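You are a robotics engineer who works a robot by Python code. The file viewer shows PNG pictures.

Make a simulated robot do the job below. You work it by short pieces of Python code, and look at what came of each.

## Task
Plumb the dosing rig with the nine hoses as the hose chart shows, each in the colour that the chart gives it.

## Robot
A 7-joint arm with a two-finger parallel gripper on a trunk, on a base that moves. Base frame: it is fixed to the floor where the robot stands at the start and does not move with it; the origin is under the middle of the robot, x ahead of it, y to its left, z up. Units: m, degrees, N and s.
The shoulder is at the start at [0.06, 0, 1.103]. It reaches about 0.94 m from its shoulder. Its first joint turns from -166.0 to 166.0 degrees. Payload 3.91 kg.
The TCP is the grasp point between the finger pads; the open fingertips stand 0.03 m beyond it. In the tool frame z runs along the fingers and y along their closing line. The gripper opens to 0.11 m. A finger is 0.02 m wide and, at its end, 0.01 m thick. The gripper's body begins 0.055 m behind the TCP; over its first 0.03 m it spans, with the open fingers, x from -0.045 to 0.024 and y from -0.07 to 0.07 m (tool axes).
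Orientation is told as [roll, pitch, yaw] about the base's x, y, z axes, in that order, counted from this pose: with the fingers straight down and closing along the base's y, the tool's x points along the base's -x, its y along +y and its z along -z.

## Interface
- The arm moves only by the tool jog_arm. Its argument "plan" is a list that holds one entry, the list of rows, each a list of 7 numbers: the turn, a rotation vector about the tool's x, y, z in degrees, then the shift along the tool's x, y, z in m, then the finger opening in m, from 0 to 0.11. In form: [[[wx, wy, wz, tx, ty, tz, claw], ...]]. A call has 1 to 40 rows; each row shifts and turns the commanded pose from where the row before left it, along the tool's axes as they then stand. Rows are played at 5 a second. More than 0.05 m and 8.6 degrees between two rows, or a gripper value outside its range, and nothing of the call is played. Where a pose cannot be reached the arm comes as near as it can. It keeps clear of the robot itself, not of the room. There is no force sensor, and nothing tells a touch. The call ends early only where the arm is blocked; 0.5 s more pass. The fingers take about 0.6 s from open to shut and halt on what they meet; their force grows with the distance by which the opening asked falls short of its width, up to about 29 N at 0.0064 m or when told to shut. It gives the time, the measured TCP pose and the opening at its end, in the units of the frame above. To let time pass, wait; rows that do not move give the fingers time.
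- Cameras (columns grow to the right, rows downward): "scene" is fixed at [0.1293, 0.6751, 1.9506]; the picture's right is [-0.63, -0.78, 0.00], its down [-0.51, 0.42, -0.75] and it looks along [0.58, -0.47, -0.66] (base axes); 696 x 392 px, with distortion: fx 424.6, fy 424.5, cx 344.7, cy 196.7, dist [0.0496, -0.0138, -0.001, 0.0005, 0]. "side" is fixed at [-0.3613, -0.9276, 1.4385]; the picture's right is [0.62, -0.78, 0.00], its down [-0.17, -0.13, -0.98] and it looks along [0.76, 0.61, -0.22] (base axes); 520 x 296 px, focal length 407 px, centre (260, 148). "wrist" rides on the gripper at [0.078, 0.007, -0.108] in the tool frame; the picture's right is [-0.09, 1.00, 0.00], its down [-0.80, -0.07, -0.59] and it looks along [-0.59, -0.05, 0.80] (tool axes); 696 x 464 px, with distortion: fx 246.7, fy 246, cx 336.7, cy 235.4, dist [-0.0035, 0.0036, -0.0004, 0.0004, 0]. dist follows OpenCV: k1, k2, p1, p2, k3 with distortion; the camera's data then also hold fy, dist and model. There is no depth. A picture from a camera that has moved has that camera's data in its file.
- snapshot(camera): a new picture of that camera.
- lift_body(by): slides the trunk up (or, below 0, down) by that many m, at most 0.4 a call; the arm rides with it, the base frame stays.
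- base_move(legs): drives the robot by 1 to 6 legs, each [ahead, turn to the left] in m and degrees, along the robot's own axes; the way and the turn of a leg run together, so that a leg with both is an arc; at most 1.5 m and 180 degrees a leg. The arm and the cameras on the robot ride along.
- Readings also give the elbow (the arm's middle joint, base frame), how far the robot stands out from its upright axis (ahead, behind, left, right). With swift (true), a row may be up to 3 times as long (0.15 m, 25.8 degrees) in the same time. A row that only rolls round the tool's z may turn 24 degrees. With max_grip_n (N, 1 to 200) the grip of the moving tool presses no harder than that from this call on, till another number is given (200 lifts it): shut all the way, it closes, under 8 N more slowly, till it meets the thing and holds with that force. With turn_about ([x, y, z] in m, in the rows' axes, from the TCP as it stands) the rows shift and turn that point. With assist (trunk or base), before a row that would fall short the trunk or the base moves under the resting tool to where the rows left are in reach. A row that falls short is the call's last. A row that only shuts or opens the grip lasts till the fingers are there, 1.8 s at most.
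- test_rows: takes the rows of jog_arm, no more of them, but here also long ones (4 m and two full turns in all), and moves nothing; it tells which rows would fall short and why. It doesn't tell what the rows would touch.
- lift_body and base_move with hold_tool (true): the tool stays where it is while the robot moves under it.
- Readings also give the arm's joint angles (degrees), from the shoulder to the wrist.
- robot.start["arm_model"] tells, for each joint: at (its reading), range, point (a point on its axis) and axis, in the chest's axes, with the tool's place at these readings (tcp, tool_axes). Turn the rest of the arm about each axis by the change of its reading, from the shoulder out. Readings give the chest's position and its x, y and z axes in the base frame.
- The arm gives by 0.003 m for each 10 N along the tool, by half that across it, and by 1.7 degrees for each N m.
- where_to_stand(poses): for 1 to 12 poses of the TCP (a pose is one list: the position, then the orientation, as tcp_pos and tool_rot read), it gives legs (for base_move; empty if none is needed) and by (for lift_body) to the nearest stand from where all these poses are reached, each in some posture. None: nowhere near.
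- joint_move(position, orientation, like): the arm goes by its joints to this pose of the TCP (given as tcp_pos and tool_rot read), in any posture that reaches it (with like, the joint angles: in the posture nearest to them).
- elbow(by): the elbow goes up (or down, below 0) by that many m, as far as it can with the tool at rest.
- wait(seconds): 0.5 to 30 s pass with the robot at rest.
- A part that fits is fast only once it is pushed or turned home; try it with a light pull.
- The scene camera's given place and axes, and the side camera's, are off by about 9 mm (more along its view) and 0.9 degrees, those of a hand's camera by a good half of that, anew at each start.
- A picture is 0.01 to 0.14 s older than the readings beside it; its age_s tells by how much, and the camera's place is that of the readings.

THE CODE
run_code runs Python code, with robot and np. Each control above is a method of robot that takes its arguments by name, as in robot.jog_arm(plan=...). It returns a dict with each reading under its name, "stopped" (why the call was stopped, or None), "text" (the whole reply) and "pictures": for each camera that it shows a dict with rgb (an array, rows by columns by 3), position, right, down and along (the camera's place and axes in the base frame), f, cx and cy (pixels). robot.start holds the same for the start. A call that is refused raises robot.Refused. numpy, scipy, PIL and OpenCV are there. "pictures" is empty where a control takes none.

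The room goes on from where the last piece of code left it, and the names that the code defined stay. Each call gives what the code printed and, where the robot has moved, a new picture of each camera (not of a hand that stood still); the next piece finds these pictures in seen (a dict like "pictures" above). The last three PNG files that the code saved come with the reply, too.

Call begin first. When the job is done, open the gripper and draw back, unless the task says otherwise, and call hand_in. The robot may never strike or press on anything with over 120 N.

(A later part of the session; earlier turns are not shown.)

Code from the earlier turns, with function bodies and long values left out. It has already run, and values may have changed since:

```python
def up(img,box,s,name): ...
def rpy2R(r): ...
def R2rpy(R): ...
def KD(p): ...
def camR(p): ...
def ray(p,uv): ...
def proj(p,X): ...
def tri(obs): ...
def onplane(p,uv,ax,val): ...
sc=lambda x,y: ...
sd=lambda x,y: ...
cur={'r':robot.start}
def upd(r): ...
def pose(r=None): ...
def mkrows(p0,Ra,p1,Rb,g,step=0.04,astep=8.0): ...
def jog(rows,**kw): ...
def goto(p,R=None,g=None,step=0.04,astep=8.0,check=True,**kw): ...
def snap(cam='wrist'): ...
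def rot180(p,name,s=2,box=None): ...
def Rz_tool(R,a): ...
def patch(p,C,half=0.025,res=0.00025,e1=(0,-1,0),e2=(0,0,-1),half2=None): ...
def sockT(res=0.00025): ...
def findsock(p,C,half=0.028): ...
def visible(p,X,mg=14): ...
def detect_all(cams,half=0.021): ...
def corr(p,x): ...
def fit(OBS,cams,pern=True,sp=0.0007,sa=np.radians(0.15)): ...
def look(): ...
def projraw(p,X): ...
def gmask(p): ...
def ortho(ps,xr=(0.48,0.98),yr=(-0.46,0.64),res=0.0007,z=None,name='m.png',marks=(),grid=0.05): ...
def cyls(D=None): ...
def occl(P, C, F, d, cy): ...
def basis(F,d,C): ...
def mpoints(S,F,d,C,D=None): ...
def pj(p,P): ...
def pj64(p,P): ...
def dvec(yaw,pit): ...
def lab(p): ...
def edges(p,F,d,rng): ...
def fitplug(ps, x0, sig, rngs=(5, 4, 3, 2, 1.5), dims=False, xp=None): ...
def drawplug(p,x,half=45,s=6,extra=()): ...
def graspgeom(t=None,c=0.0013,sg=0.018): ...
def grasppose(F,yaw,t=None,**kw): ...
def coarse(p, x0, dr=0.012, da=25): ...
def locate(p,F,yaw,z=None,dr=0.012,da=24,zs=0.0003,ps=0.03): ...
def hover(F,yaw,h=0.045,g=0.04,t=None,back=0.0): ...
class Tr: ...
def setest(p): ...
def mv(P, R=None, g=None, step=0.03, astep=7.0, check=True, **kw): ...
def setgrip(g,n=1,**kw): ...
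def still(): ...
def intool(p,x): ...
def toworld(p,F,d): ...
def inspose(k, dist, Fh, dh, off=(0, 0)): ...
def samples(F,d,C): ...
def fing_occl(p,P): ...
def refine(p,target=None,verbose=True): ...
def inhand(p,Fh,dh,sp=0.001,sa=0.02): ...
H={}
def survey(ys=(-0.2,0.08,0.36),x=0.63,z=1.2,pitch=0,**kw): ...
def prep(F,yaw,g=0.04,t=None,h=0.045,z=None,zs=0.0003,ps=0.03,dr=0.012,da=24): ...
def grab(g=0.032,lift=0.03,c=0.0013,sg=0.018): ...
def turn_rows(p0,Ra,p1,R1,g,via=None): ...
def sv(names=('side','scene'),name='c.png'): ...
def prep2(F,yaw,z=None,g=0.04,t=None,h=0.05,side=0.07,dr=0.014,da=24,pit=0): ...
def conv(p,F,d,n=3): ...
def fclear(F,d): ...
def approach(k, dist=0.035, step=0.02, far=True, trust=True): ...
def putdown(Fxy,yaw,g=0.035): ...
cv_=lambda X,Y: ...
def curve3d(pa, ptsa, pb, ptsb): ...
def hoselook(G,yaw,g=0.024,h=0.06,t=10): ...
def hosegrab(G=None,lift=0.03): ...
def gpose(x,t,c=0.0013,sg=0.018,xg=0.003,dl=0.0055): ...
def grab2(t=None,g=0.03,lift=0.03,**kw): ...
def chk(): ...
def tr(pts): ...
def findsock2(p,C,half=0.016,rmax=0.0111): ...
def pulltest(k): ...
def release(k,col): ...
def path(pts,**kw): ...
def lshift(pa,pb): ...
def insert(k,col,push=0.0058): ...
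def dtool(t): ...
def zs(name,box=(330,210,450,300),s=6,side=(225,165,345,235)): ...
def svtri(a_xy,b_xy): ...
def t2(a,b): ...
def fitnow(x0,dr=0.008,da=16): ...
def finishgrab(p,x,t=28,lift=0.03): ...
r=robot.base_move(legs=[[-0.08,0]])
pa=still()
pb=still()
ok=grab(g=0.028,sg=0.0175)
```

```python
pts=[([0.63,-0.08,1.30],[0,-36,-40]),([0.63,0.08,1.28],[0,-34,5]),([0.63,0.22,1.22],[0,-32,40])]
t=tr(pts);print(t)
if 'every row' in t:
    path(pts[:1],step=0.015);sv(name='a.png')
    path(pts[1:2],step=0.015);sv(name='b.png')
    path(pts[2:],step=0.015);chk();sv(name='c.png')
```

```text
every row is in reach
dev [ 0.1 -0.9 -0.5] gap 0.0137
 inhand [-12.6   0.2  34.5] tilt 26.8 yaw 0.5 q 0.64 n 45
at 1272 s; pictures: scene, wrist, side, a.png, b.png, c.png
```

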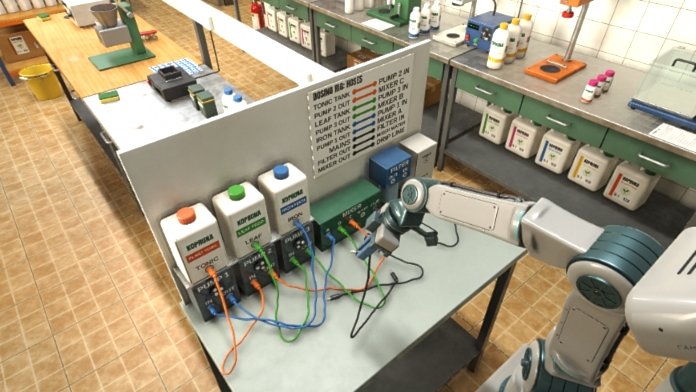

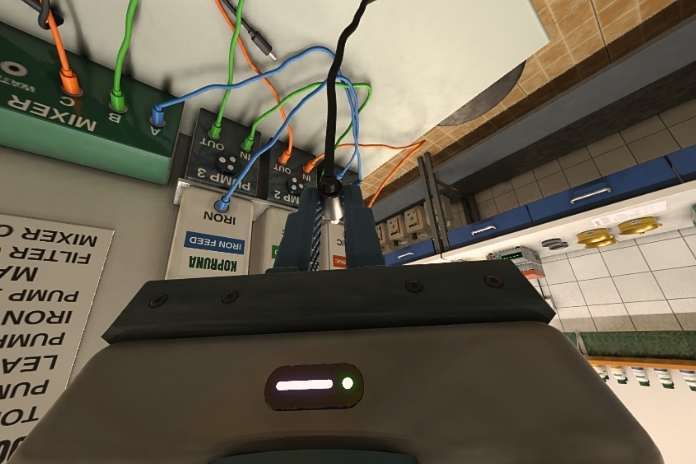

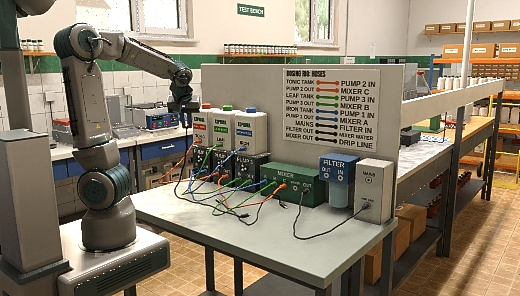

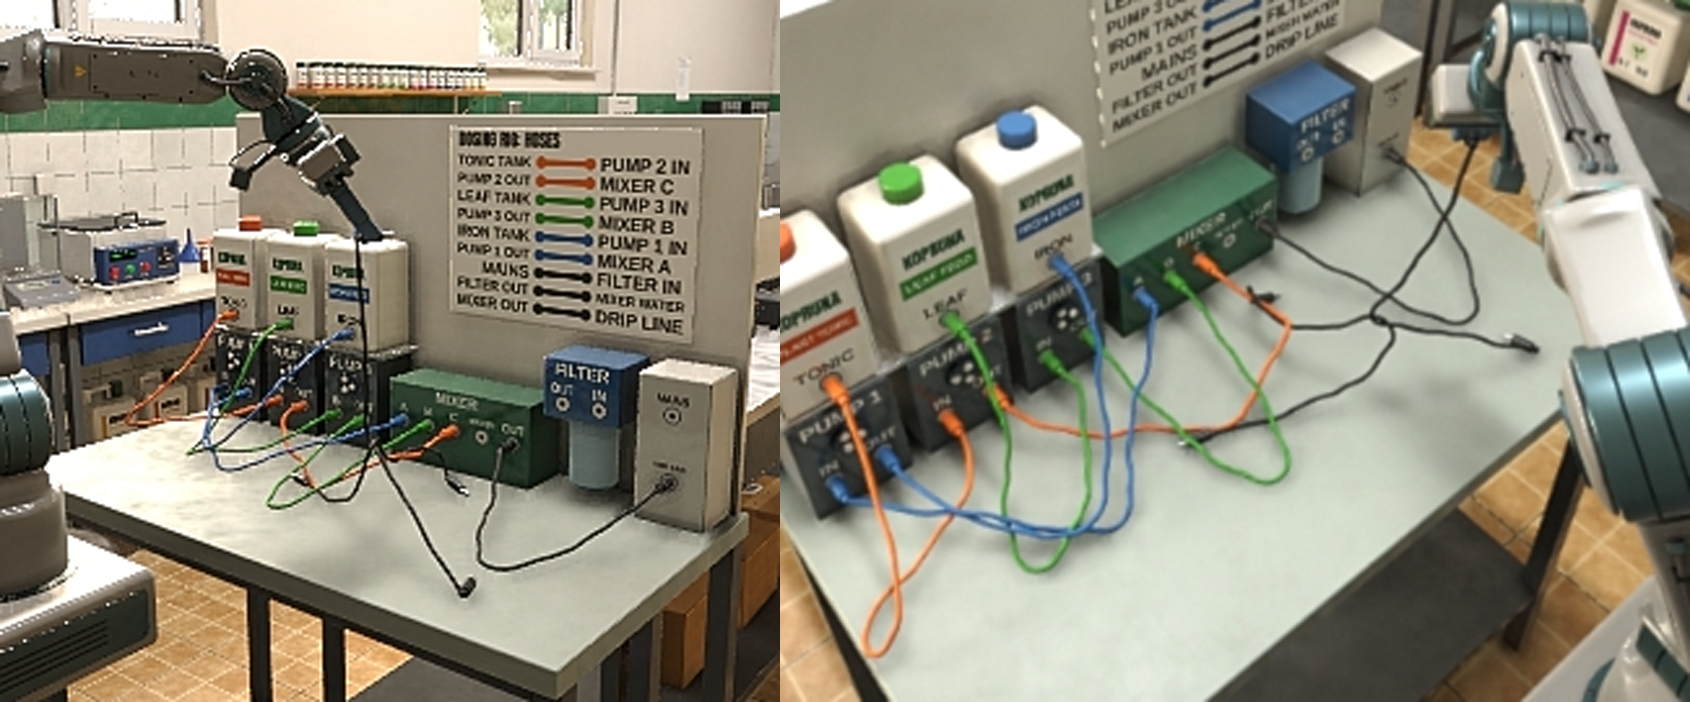

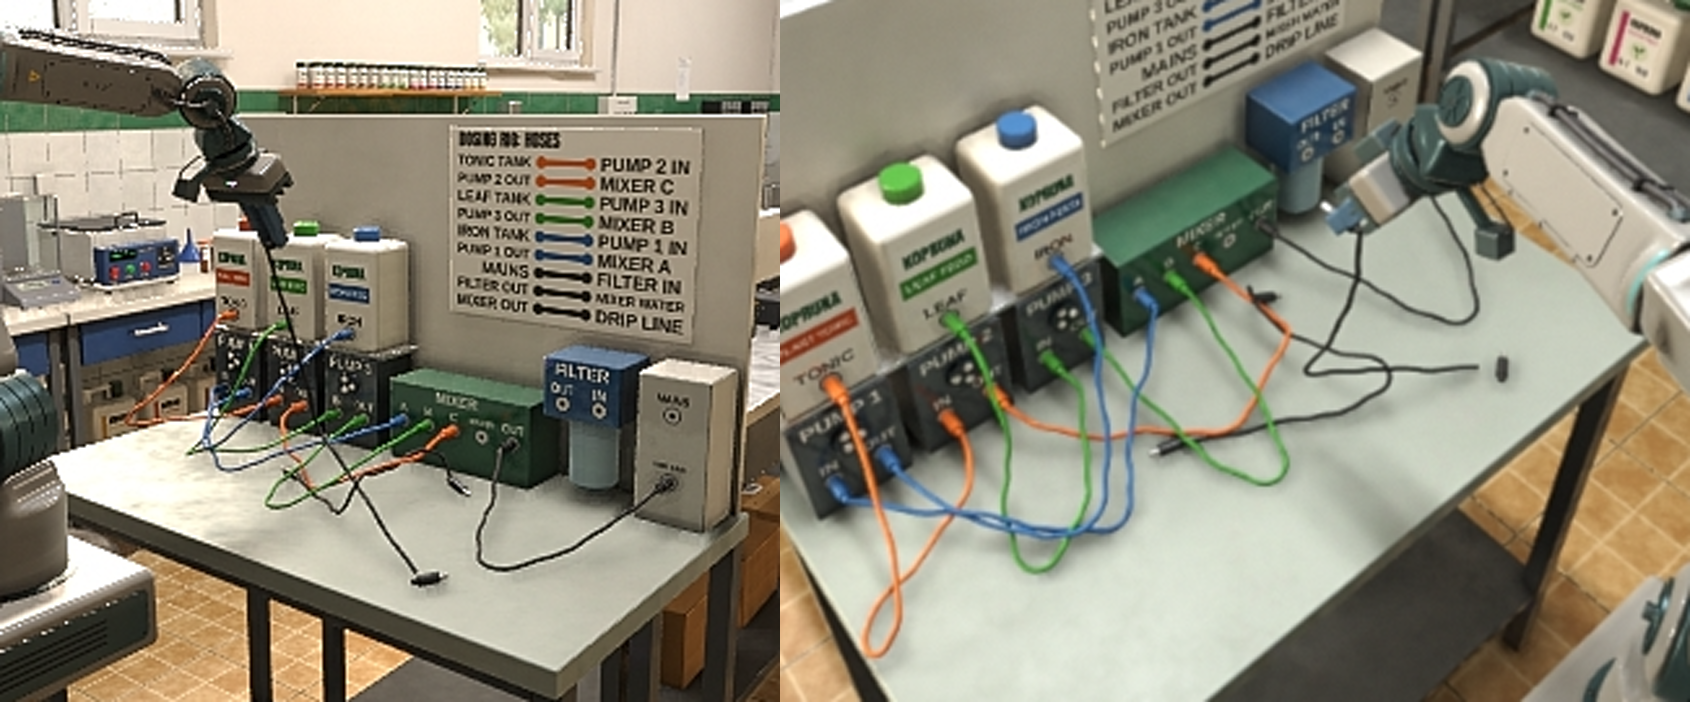

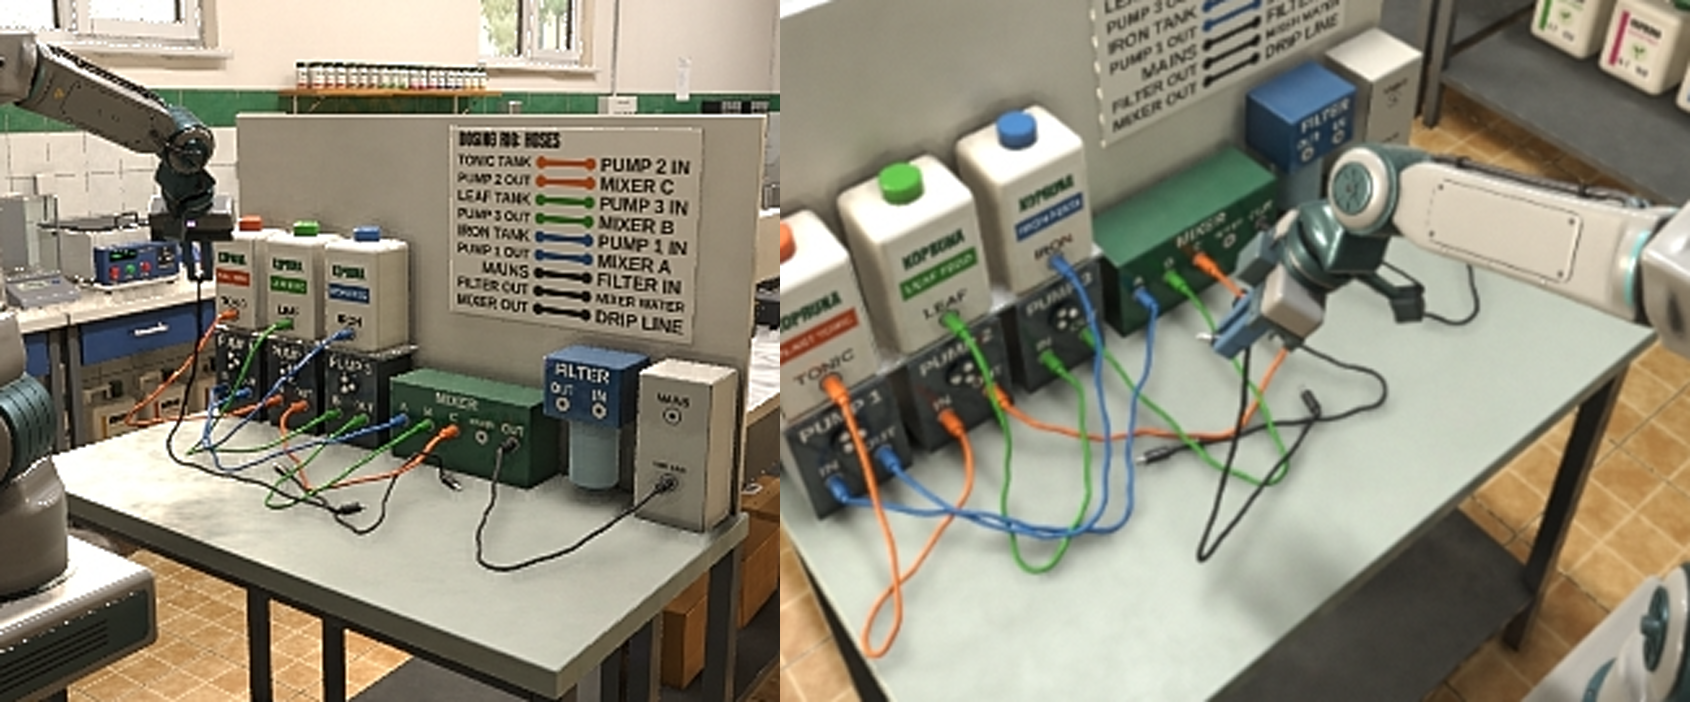

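```python
pts=[([0.65,0.18,1.38],[0,-34,25]),([0.66,0.16,1.50],[0,-38,10])]
t=tr(pts);print(t)
if 'every row' in t:
    path(pts[:1],step=0.015);sv(name='a.png')
    path(pts[1:],step=0.015);robot.wait(seconds=2);chk();sv(name='c.png');print(cur['r']['joint angles'])
```

```text
every row is in reach
dev [ 0.3 -1.5  0.5] gap 0.0137
 inhand [-12.6   0.5  34.7] tilt 27.6 yaw 0.4 q 0.62 n 41
[-96.2, 11.5, -104.9, 67.1, 21.3, 78.6, -13.0]
at 1280 s; pictures: scene, wrist, side, a.png, c.png
```

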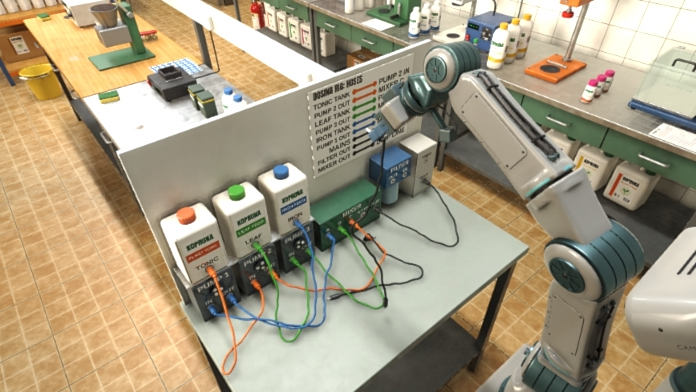

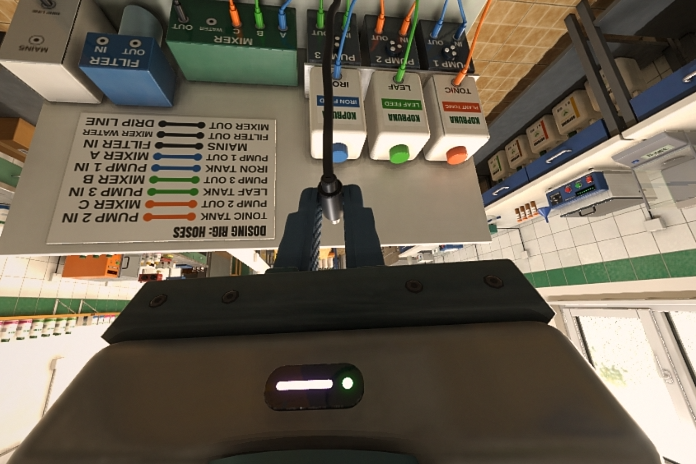

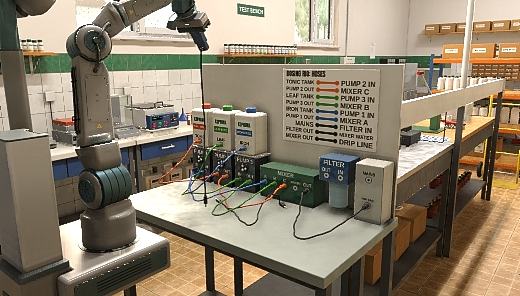

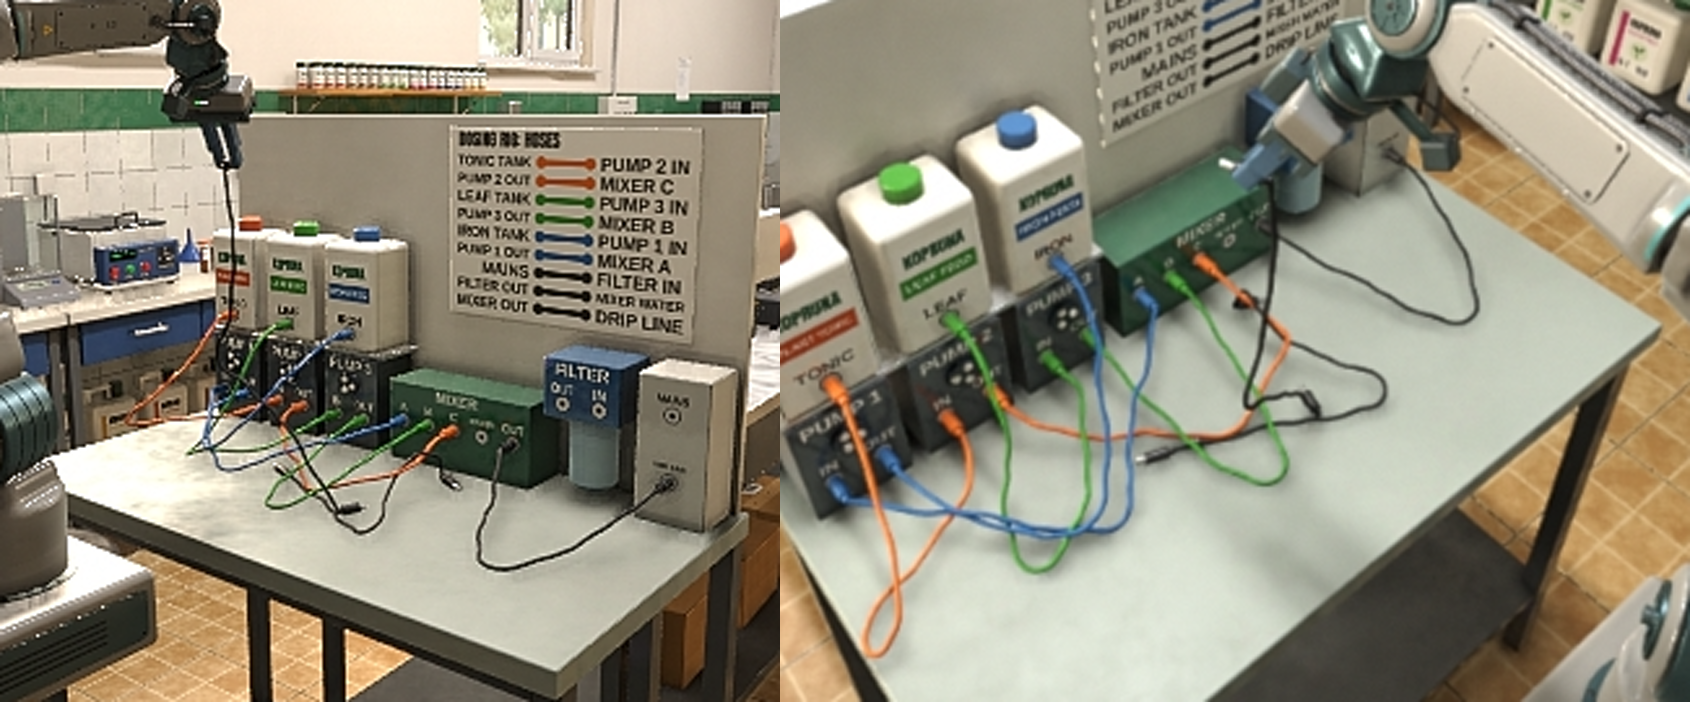

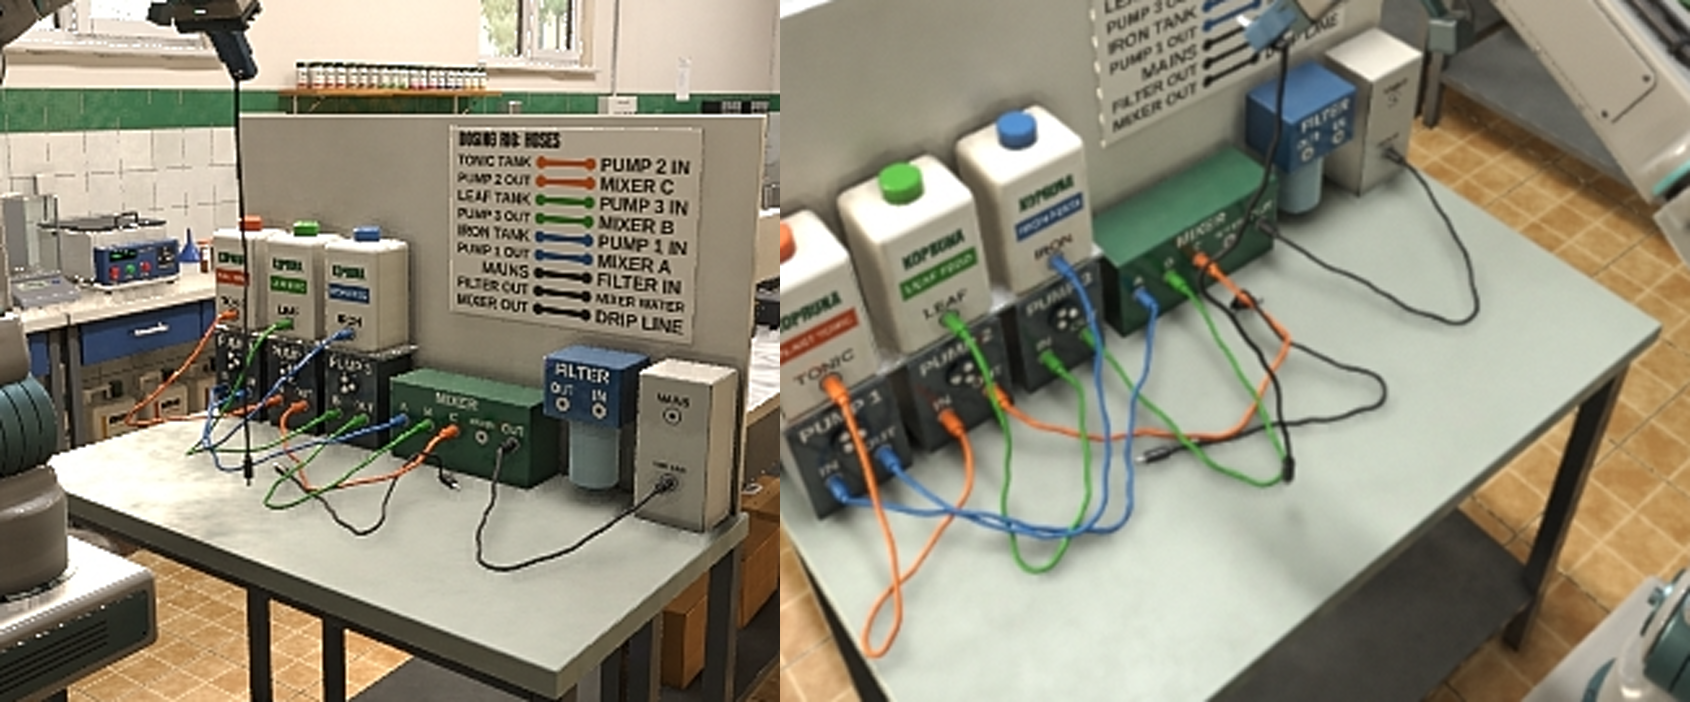

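```python
pts=[([0.67,0.06,1.51],[0,-38,-30]),([0.68,-0.06,1.50],[0,-38,-70])]
t=tr(pts);print(t)
if 'every row' in t:
    path(pts,step=0.015,astep=5);robot.wait(seconds=2.5);sv(name='c.png');print(cur['r']['joint angles'])
```

```text
every row is in reach
[-33.8, 32.9, -92.4, 44.6, 19.5, 96.9, 31.5]
at 1287 s; pictures: scene, wrist, side, c.png
```

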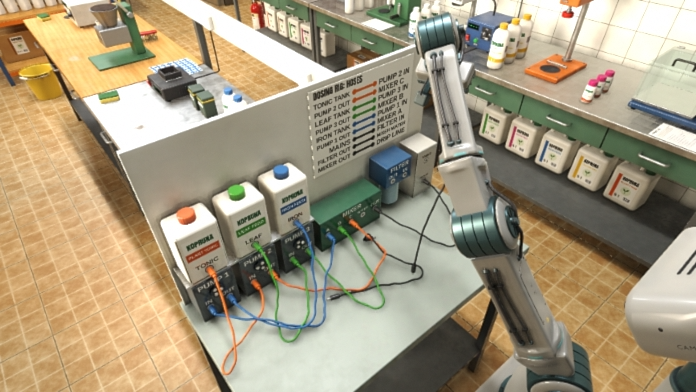

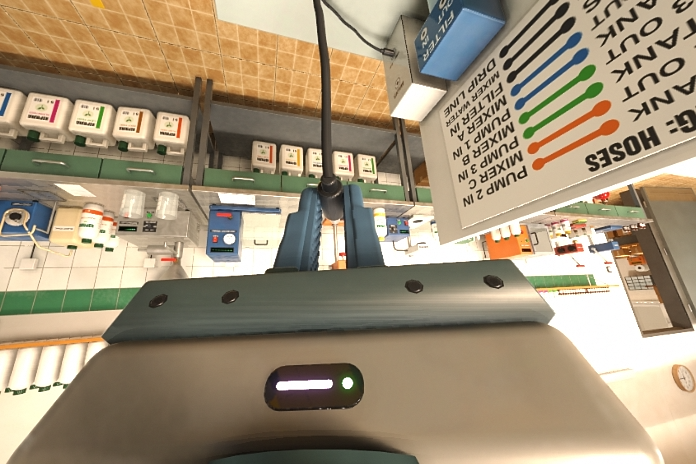

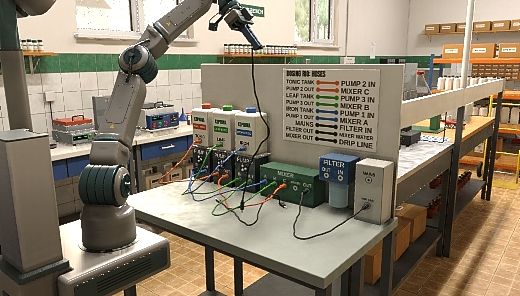

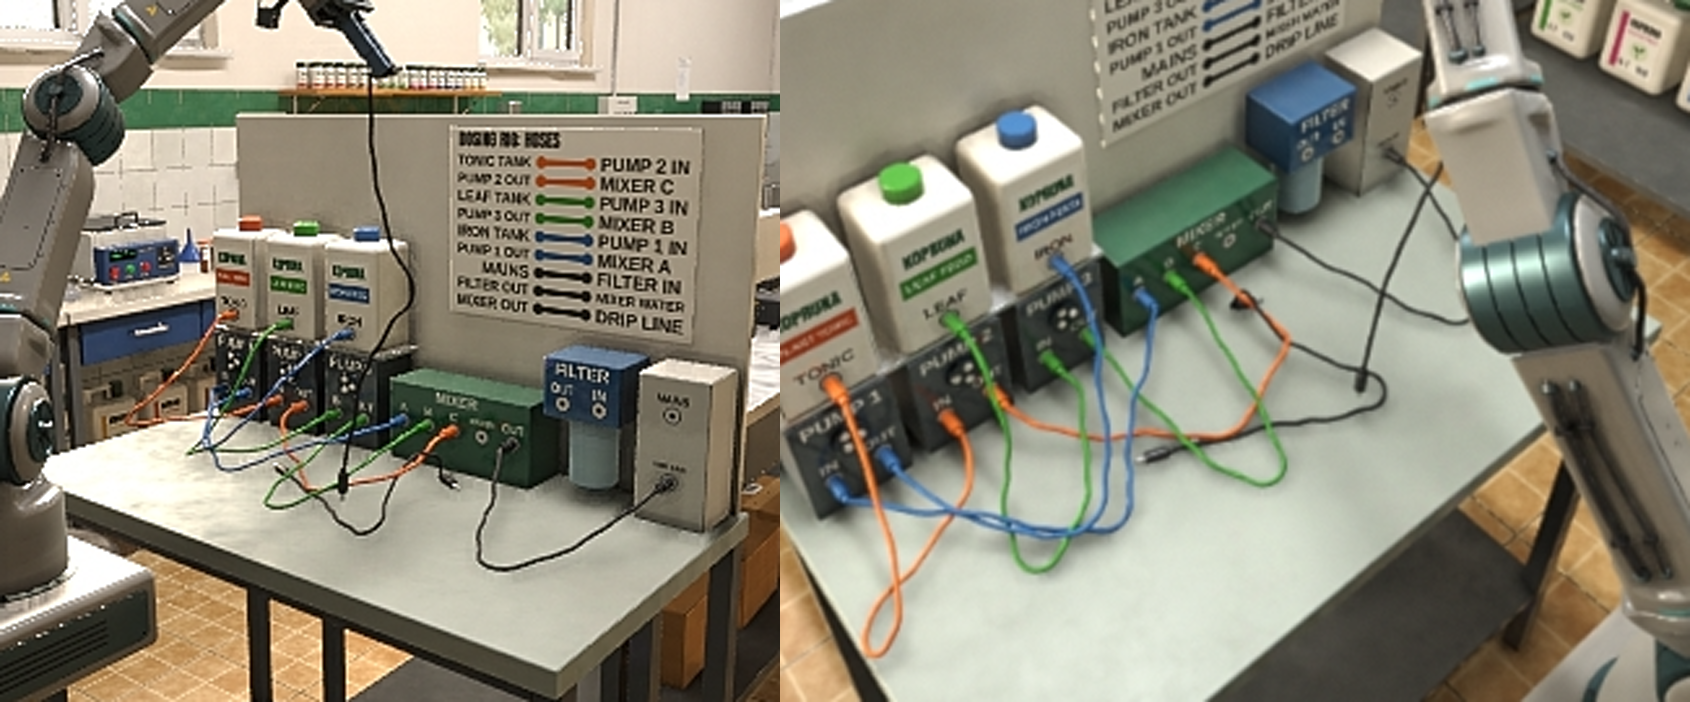

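```python
pts=[([0.63,-0.07,1.49],[0,-36,-72]),([0.63,-0.10,1.42],[0,-34,-72]),([0.635,-0.21,1.36],[0,-32,-72]),([0.66,-0.32,1.27],[0,-30,-60])]
t=tr(pts);print(t)
if 'every row' in t:
    path(pts[:2],step=0.012);sv(name='a.png')
    path(pts[2:3],step=0.015);sv(name='b.png')
    path(pts[3:],step=0.015);sv(name='c.png')
```

```text
every row is in reach
at 1298 s; pictures: scene, wrist, side, a.png, b.png, c.png
```

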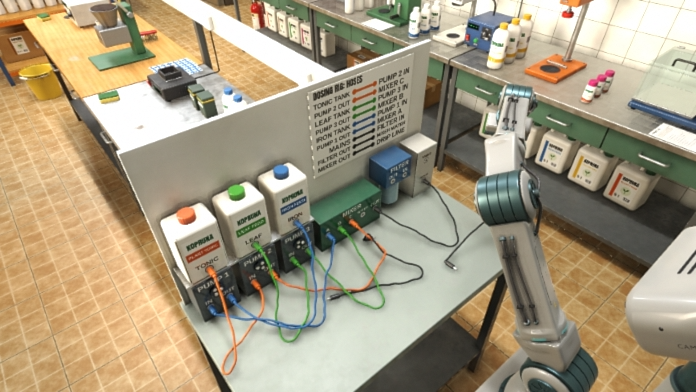

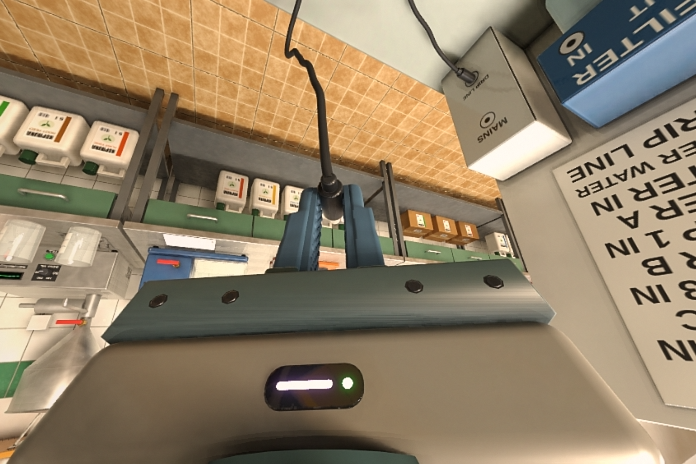

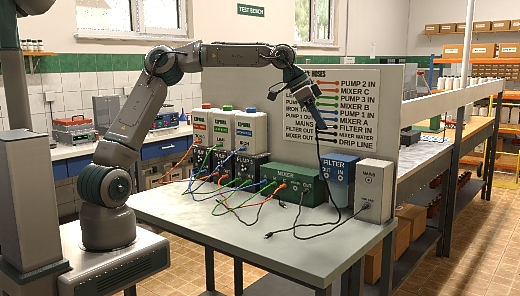

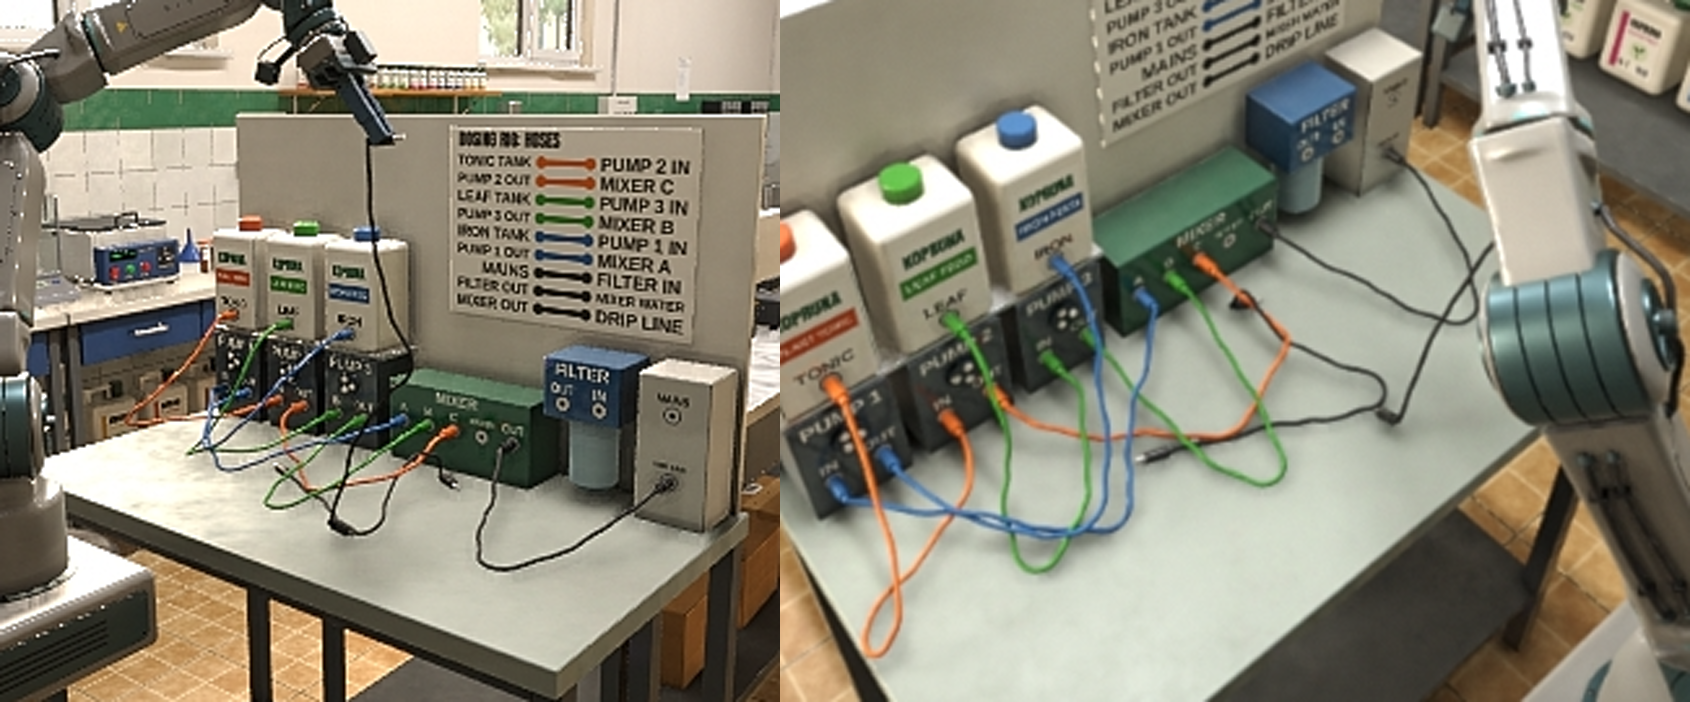

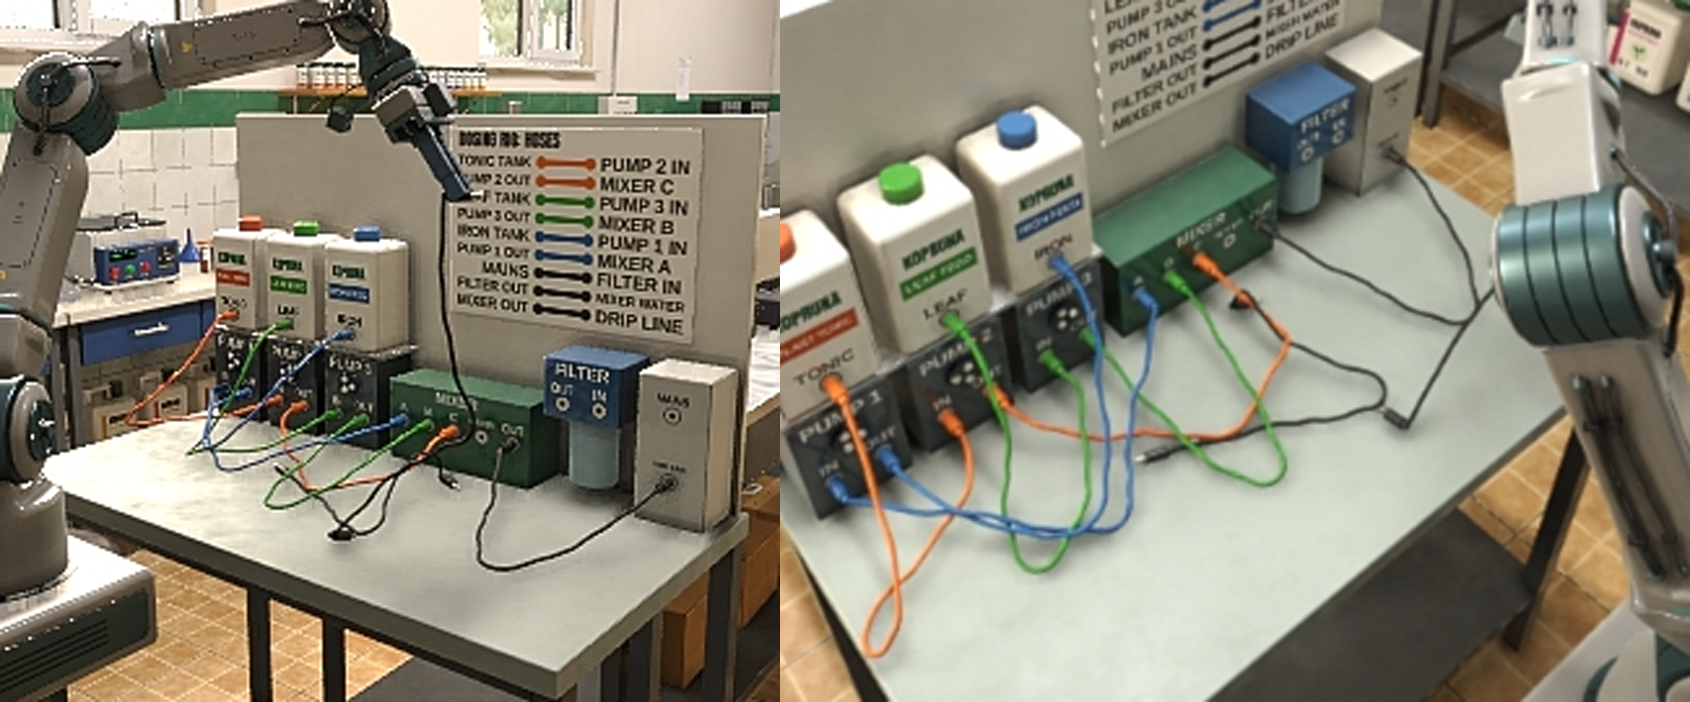

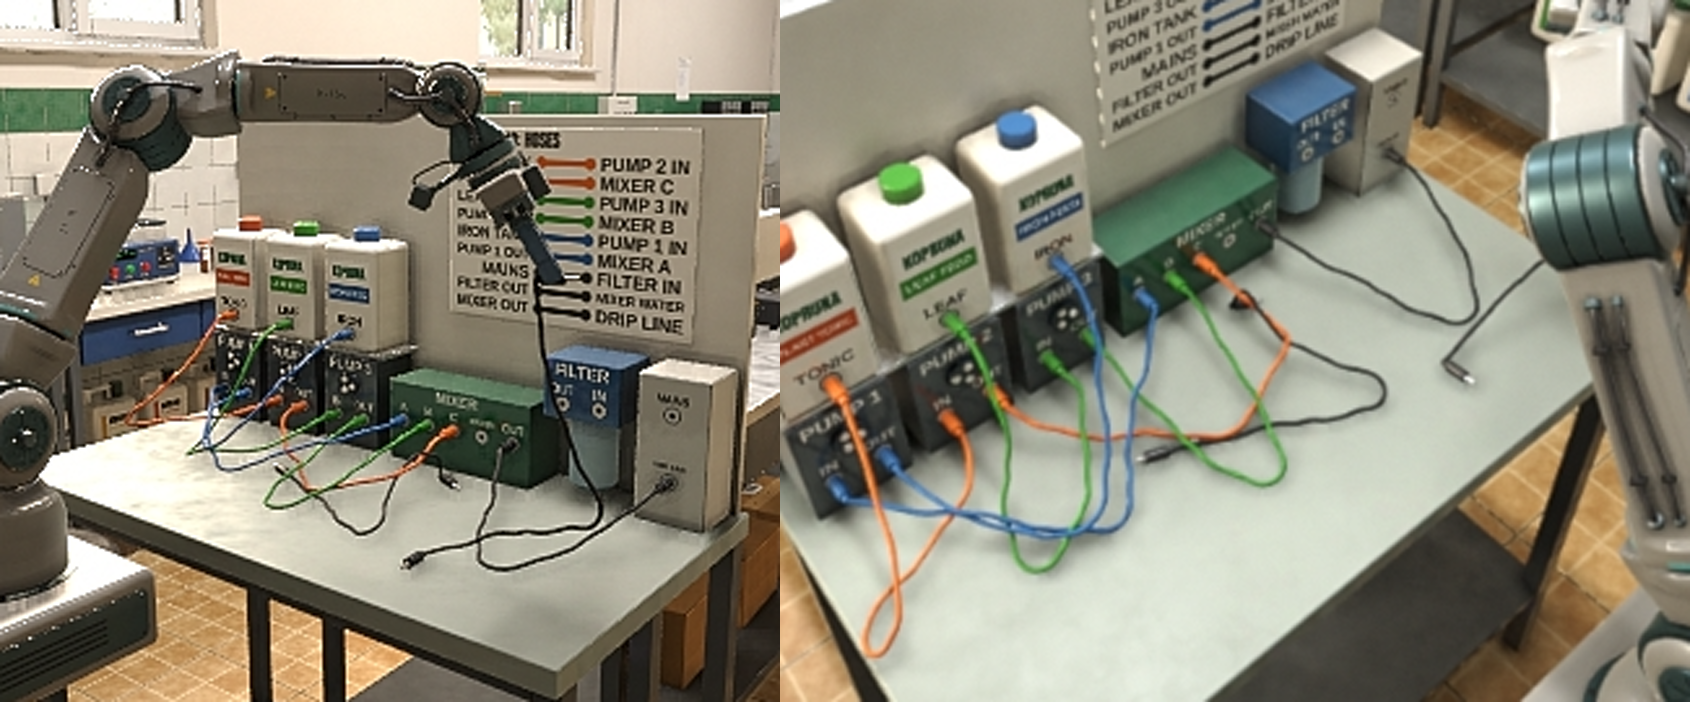

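```python
r=robot.base_move(legs=[[0.078,0]],hold_tool=True);cur['r']=r;print(r['text']);setest(still())
pts=[([0.73,-0.31,1.19],[0,-29,-35]),([0.81,-0.34,1.09],[0,-28,-8])]
t=tr(pts+[inspose('mains',0.06,H['F'],H['d']),inspose('mains',-0.008,H['F'],H['d'])]);print(t)
if 'every row' in t:
    path(pts[:1],step=0.015);sv(name='a.png')
    path(pts[1:],step=0.015);sv(name='c.png')
```

```text
t: 1302.7
tcp_pos: [0.6632, -0.3201, 1.269]
tool_rot: [-0.2, -29.9, -59.6]
finger_gap: 0.0137
joint angles: [-13.4, 22.7, -75.7, 91.0, 24.3, 53.9, -4.9]
elbow: [0.4448, 0.0774, 1.4511]
trunk travel left (down, up): [-0.549, 0.061]
robot x, y, heading: [0.2245, 0.077, -0.0]
stands out: [0.484, 0.25, 0.258, 0.426]
chest position: [0.2254, 0.0781, 1.1037]
chest axes: [[1.0, -0.0013, 0.0002], [0.0013, 1.0, 0.0], [-0.0002, 0.0, 1.0]]
every row is in reach
at 1308 s; pictures: scene, wrist, side, a.png, c.png
```

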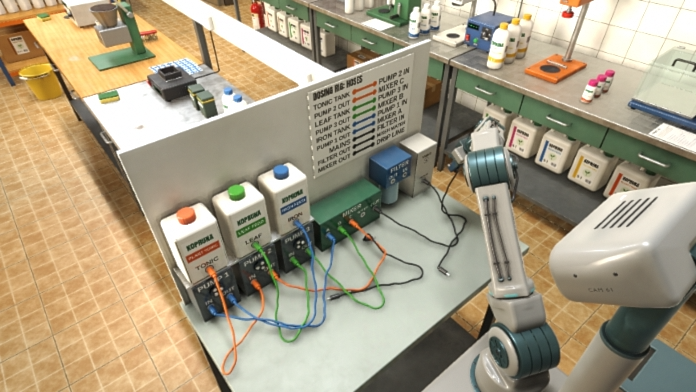

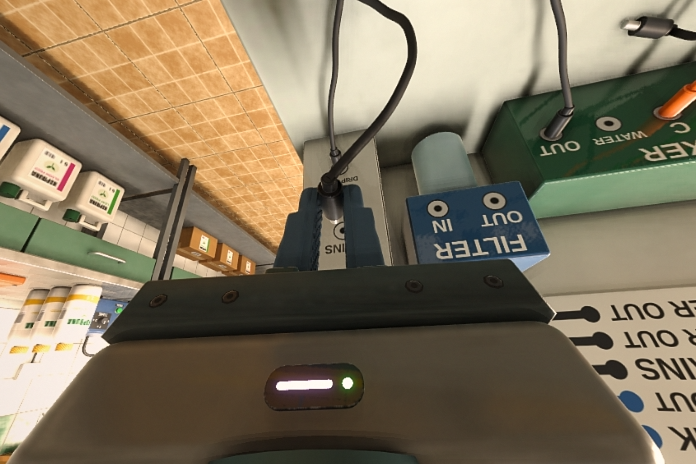

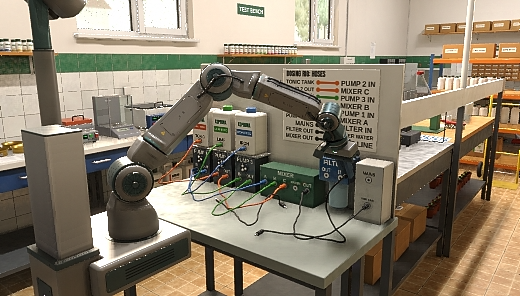

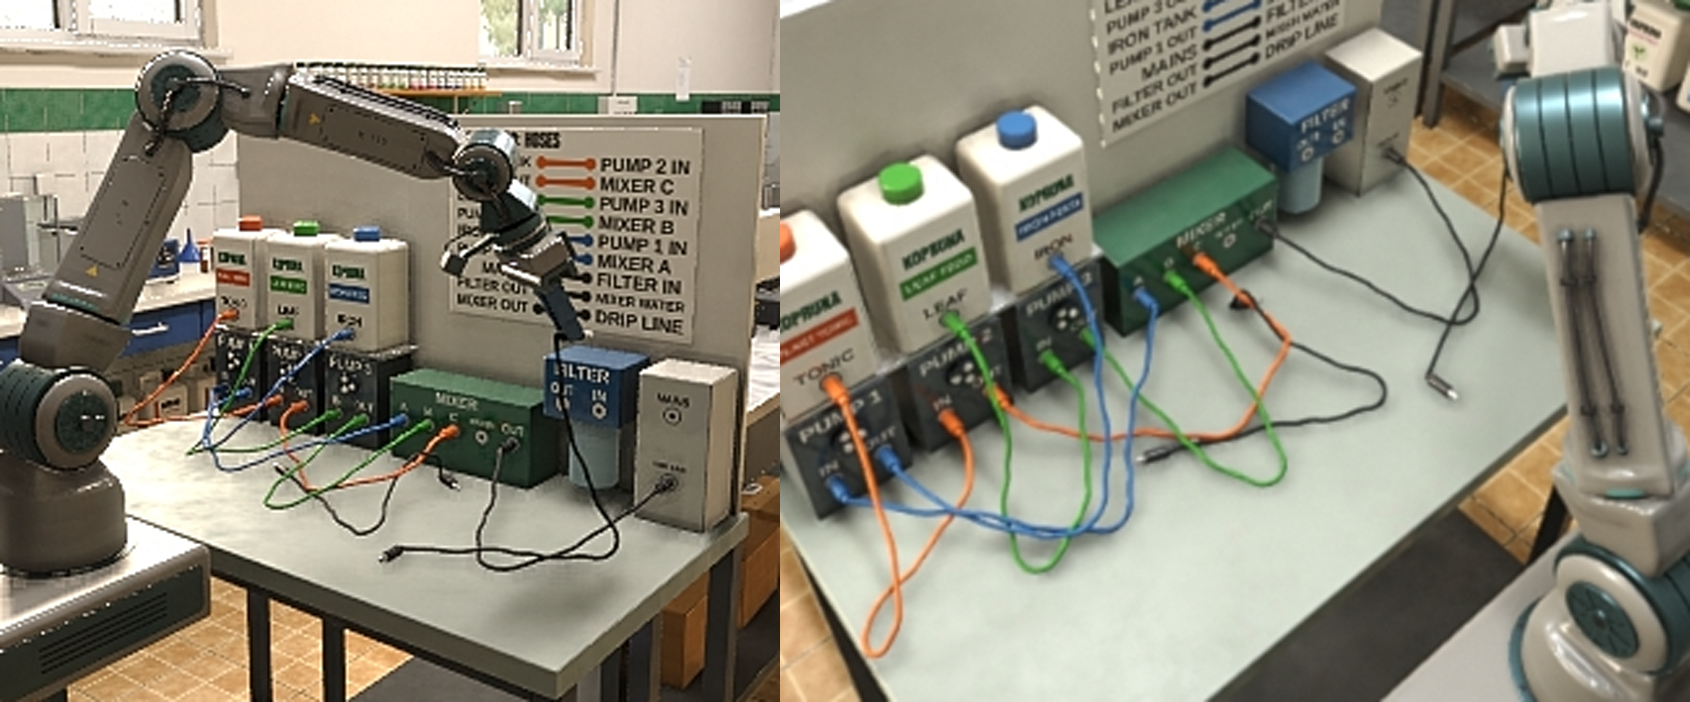

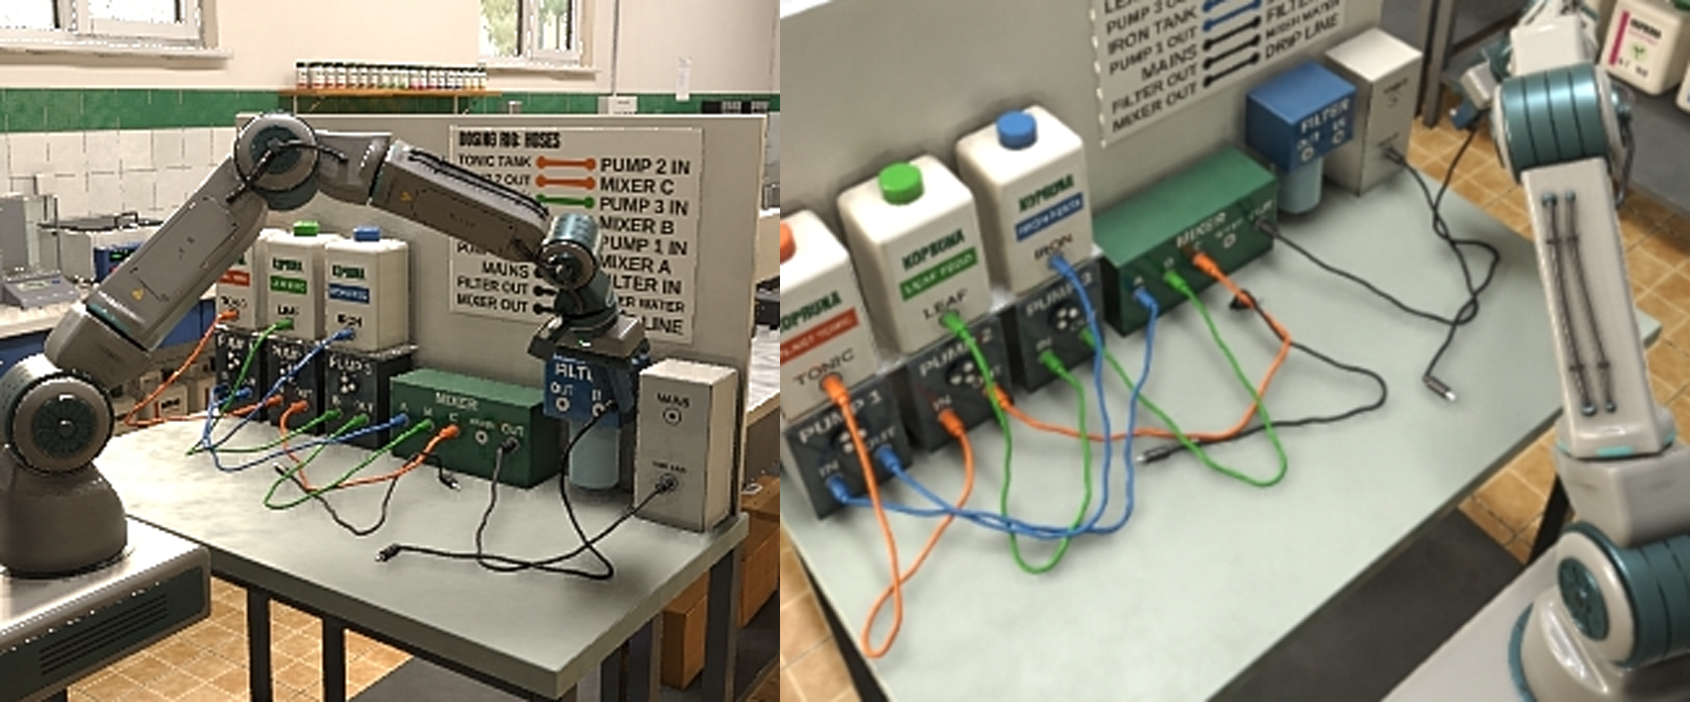

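```python
approach('mains');sv()
```

```text
conv [-11.4   0.4  33.4] tilt 30.7 yaw -0.4 q 0.63 n 40 clear 3.0
 refine [-0.9 -1.3  0.8] [-0.03 -0.01  0.01] [('fout', 0.01), ('fin', 0.07), ('mains', 0.09)]
 conv [-11.2   0.7  32.8] tilt 29.8 yaw 0.2 q 0.58 n 39 clear 2.5
 use [-12.    0.5  34.3] F0 [-12.6   0.2  34.7]
at 1312 s; pictures: scene, wrist, side, b.png, c.png
```

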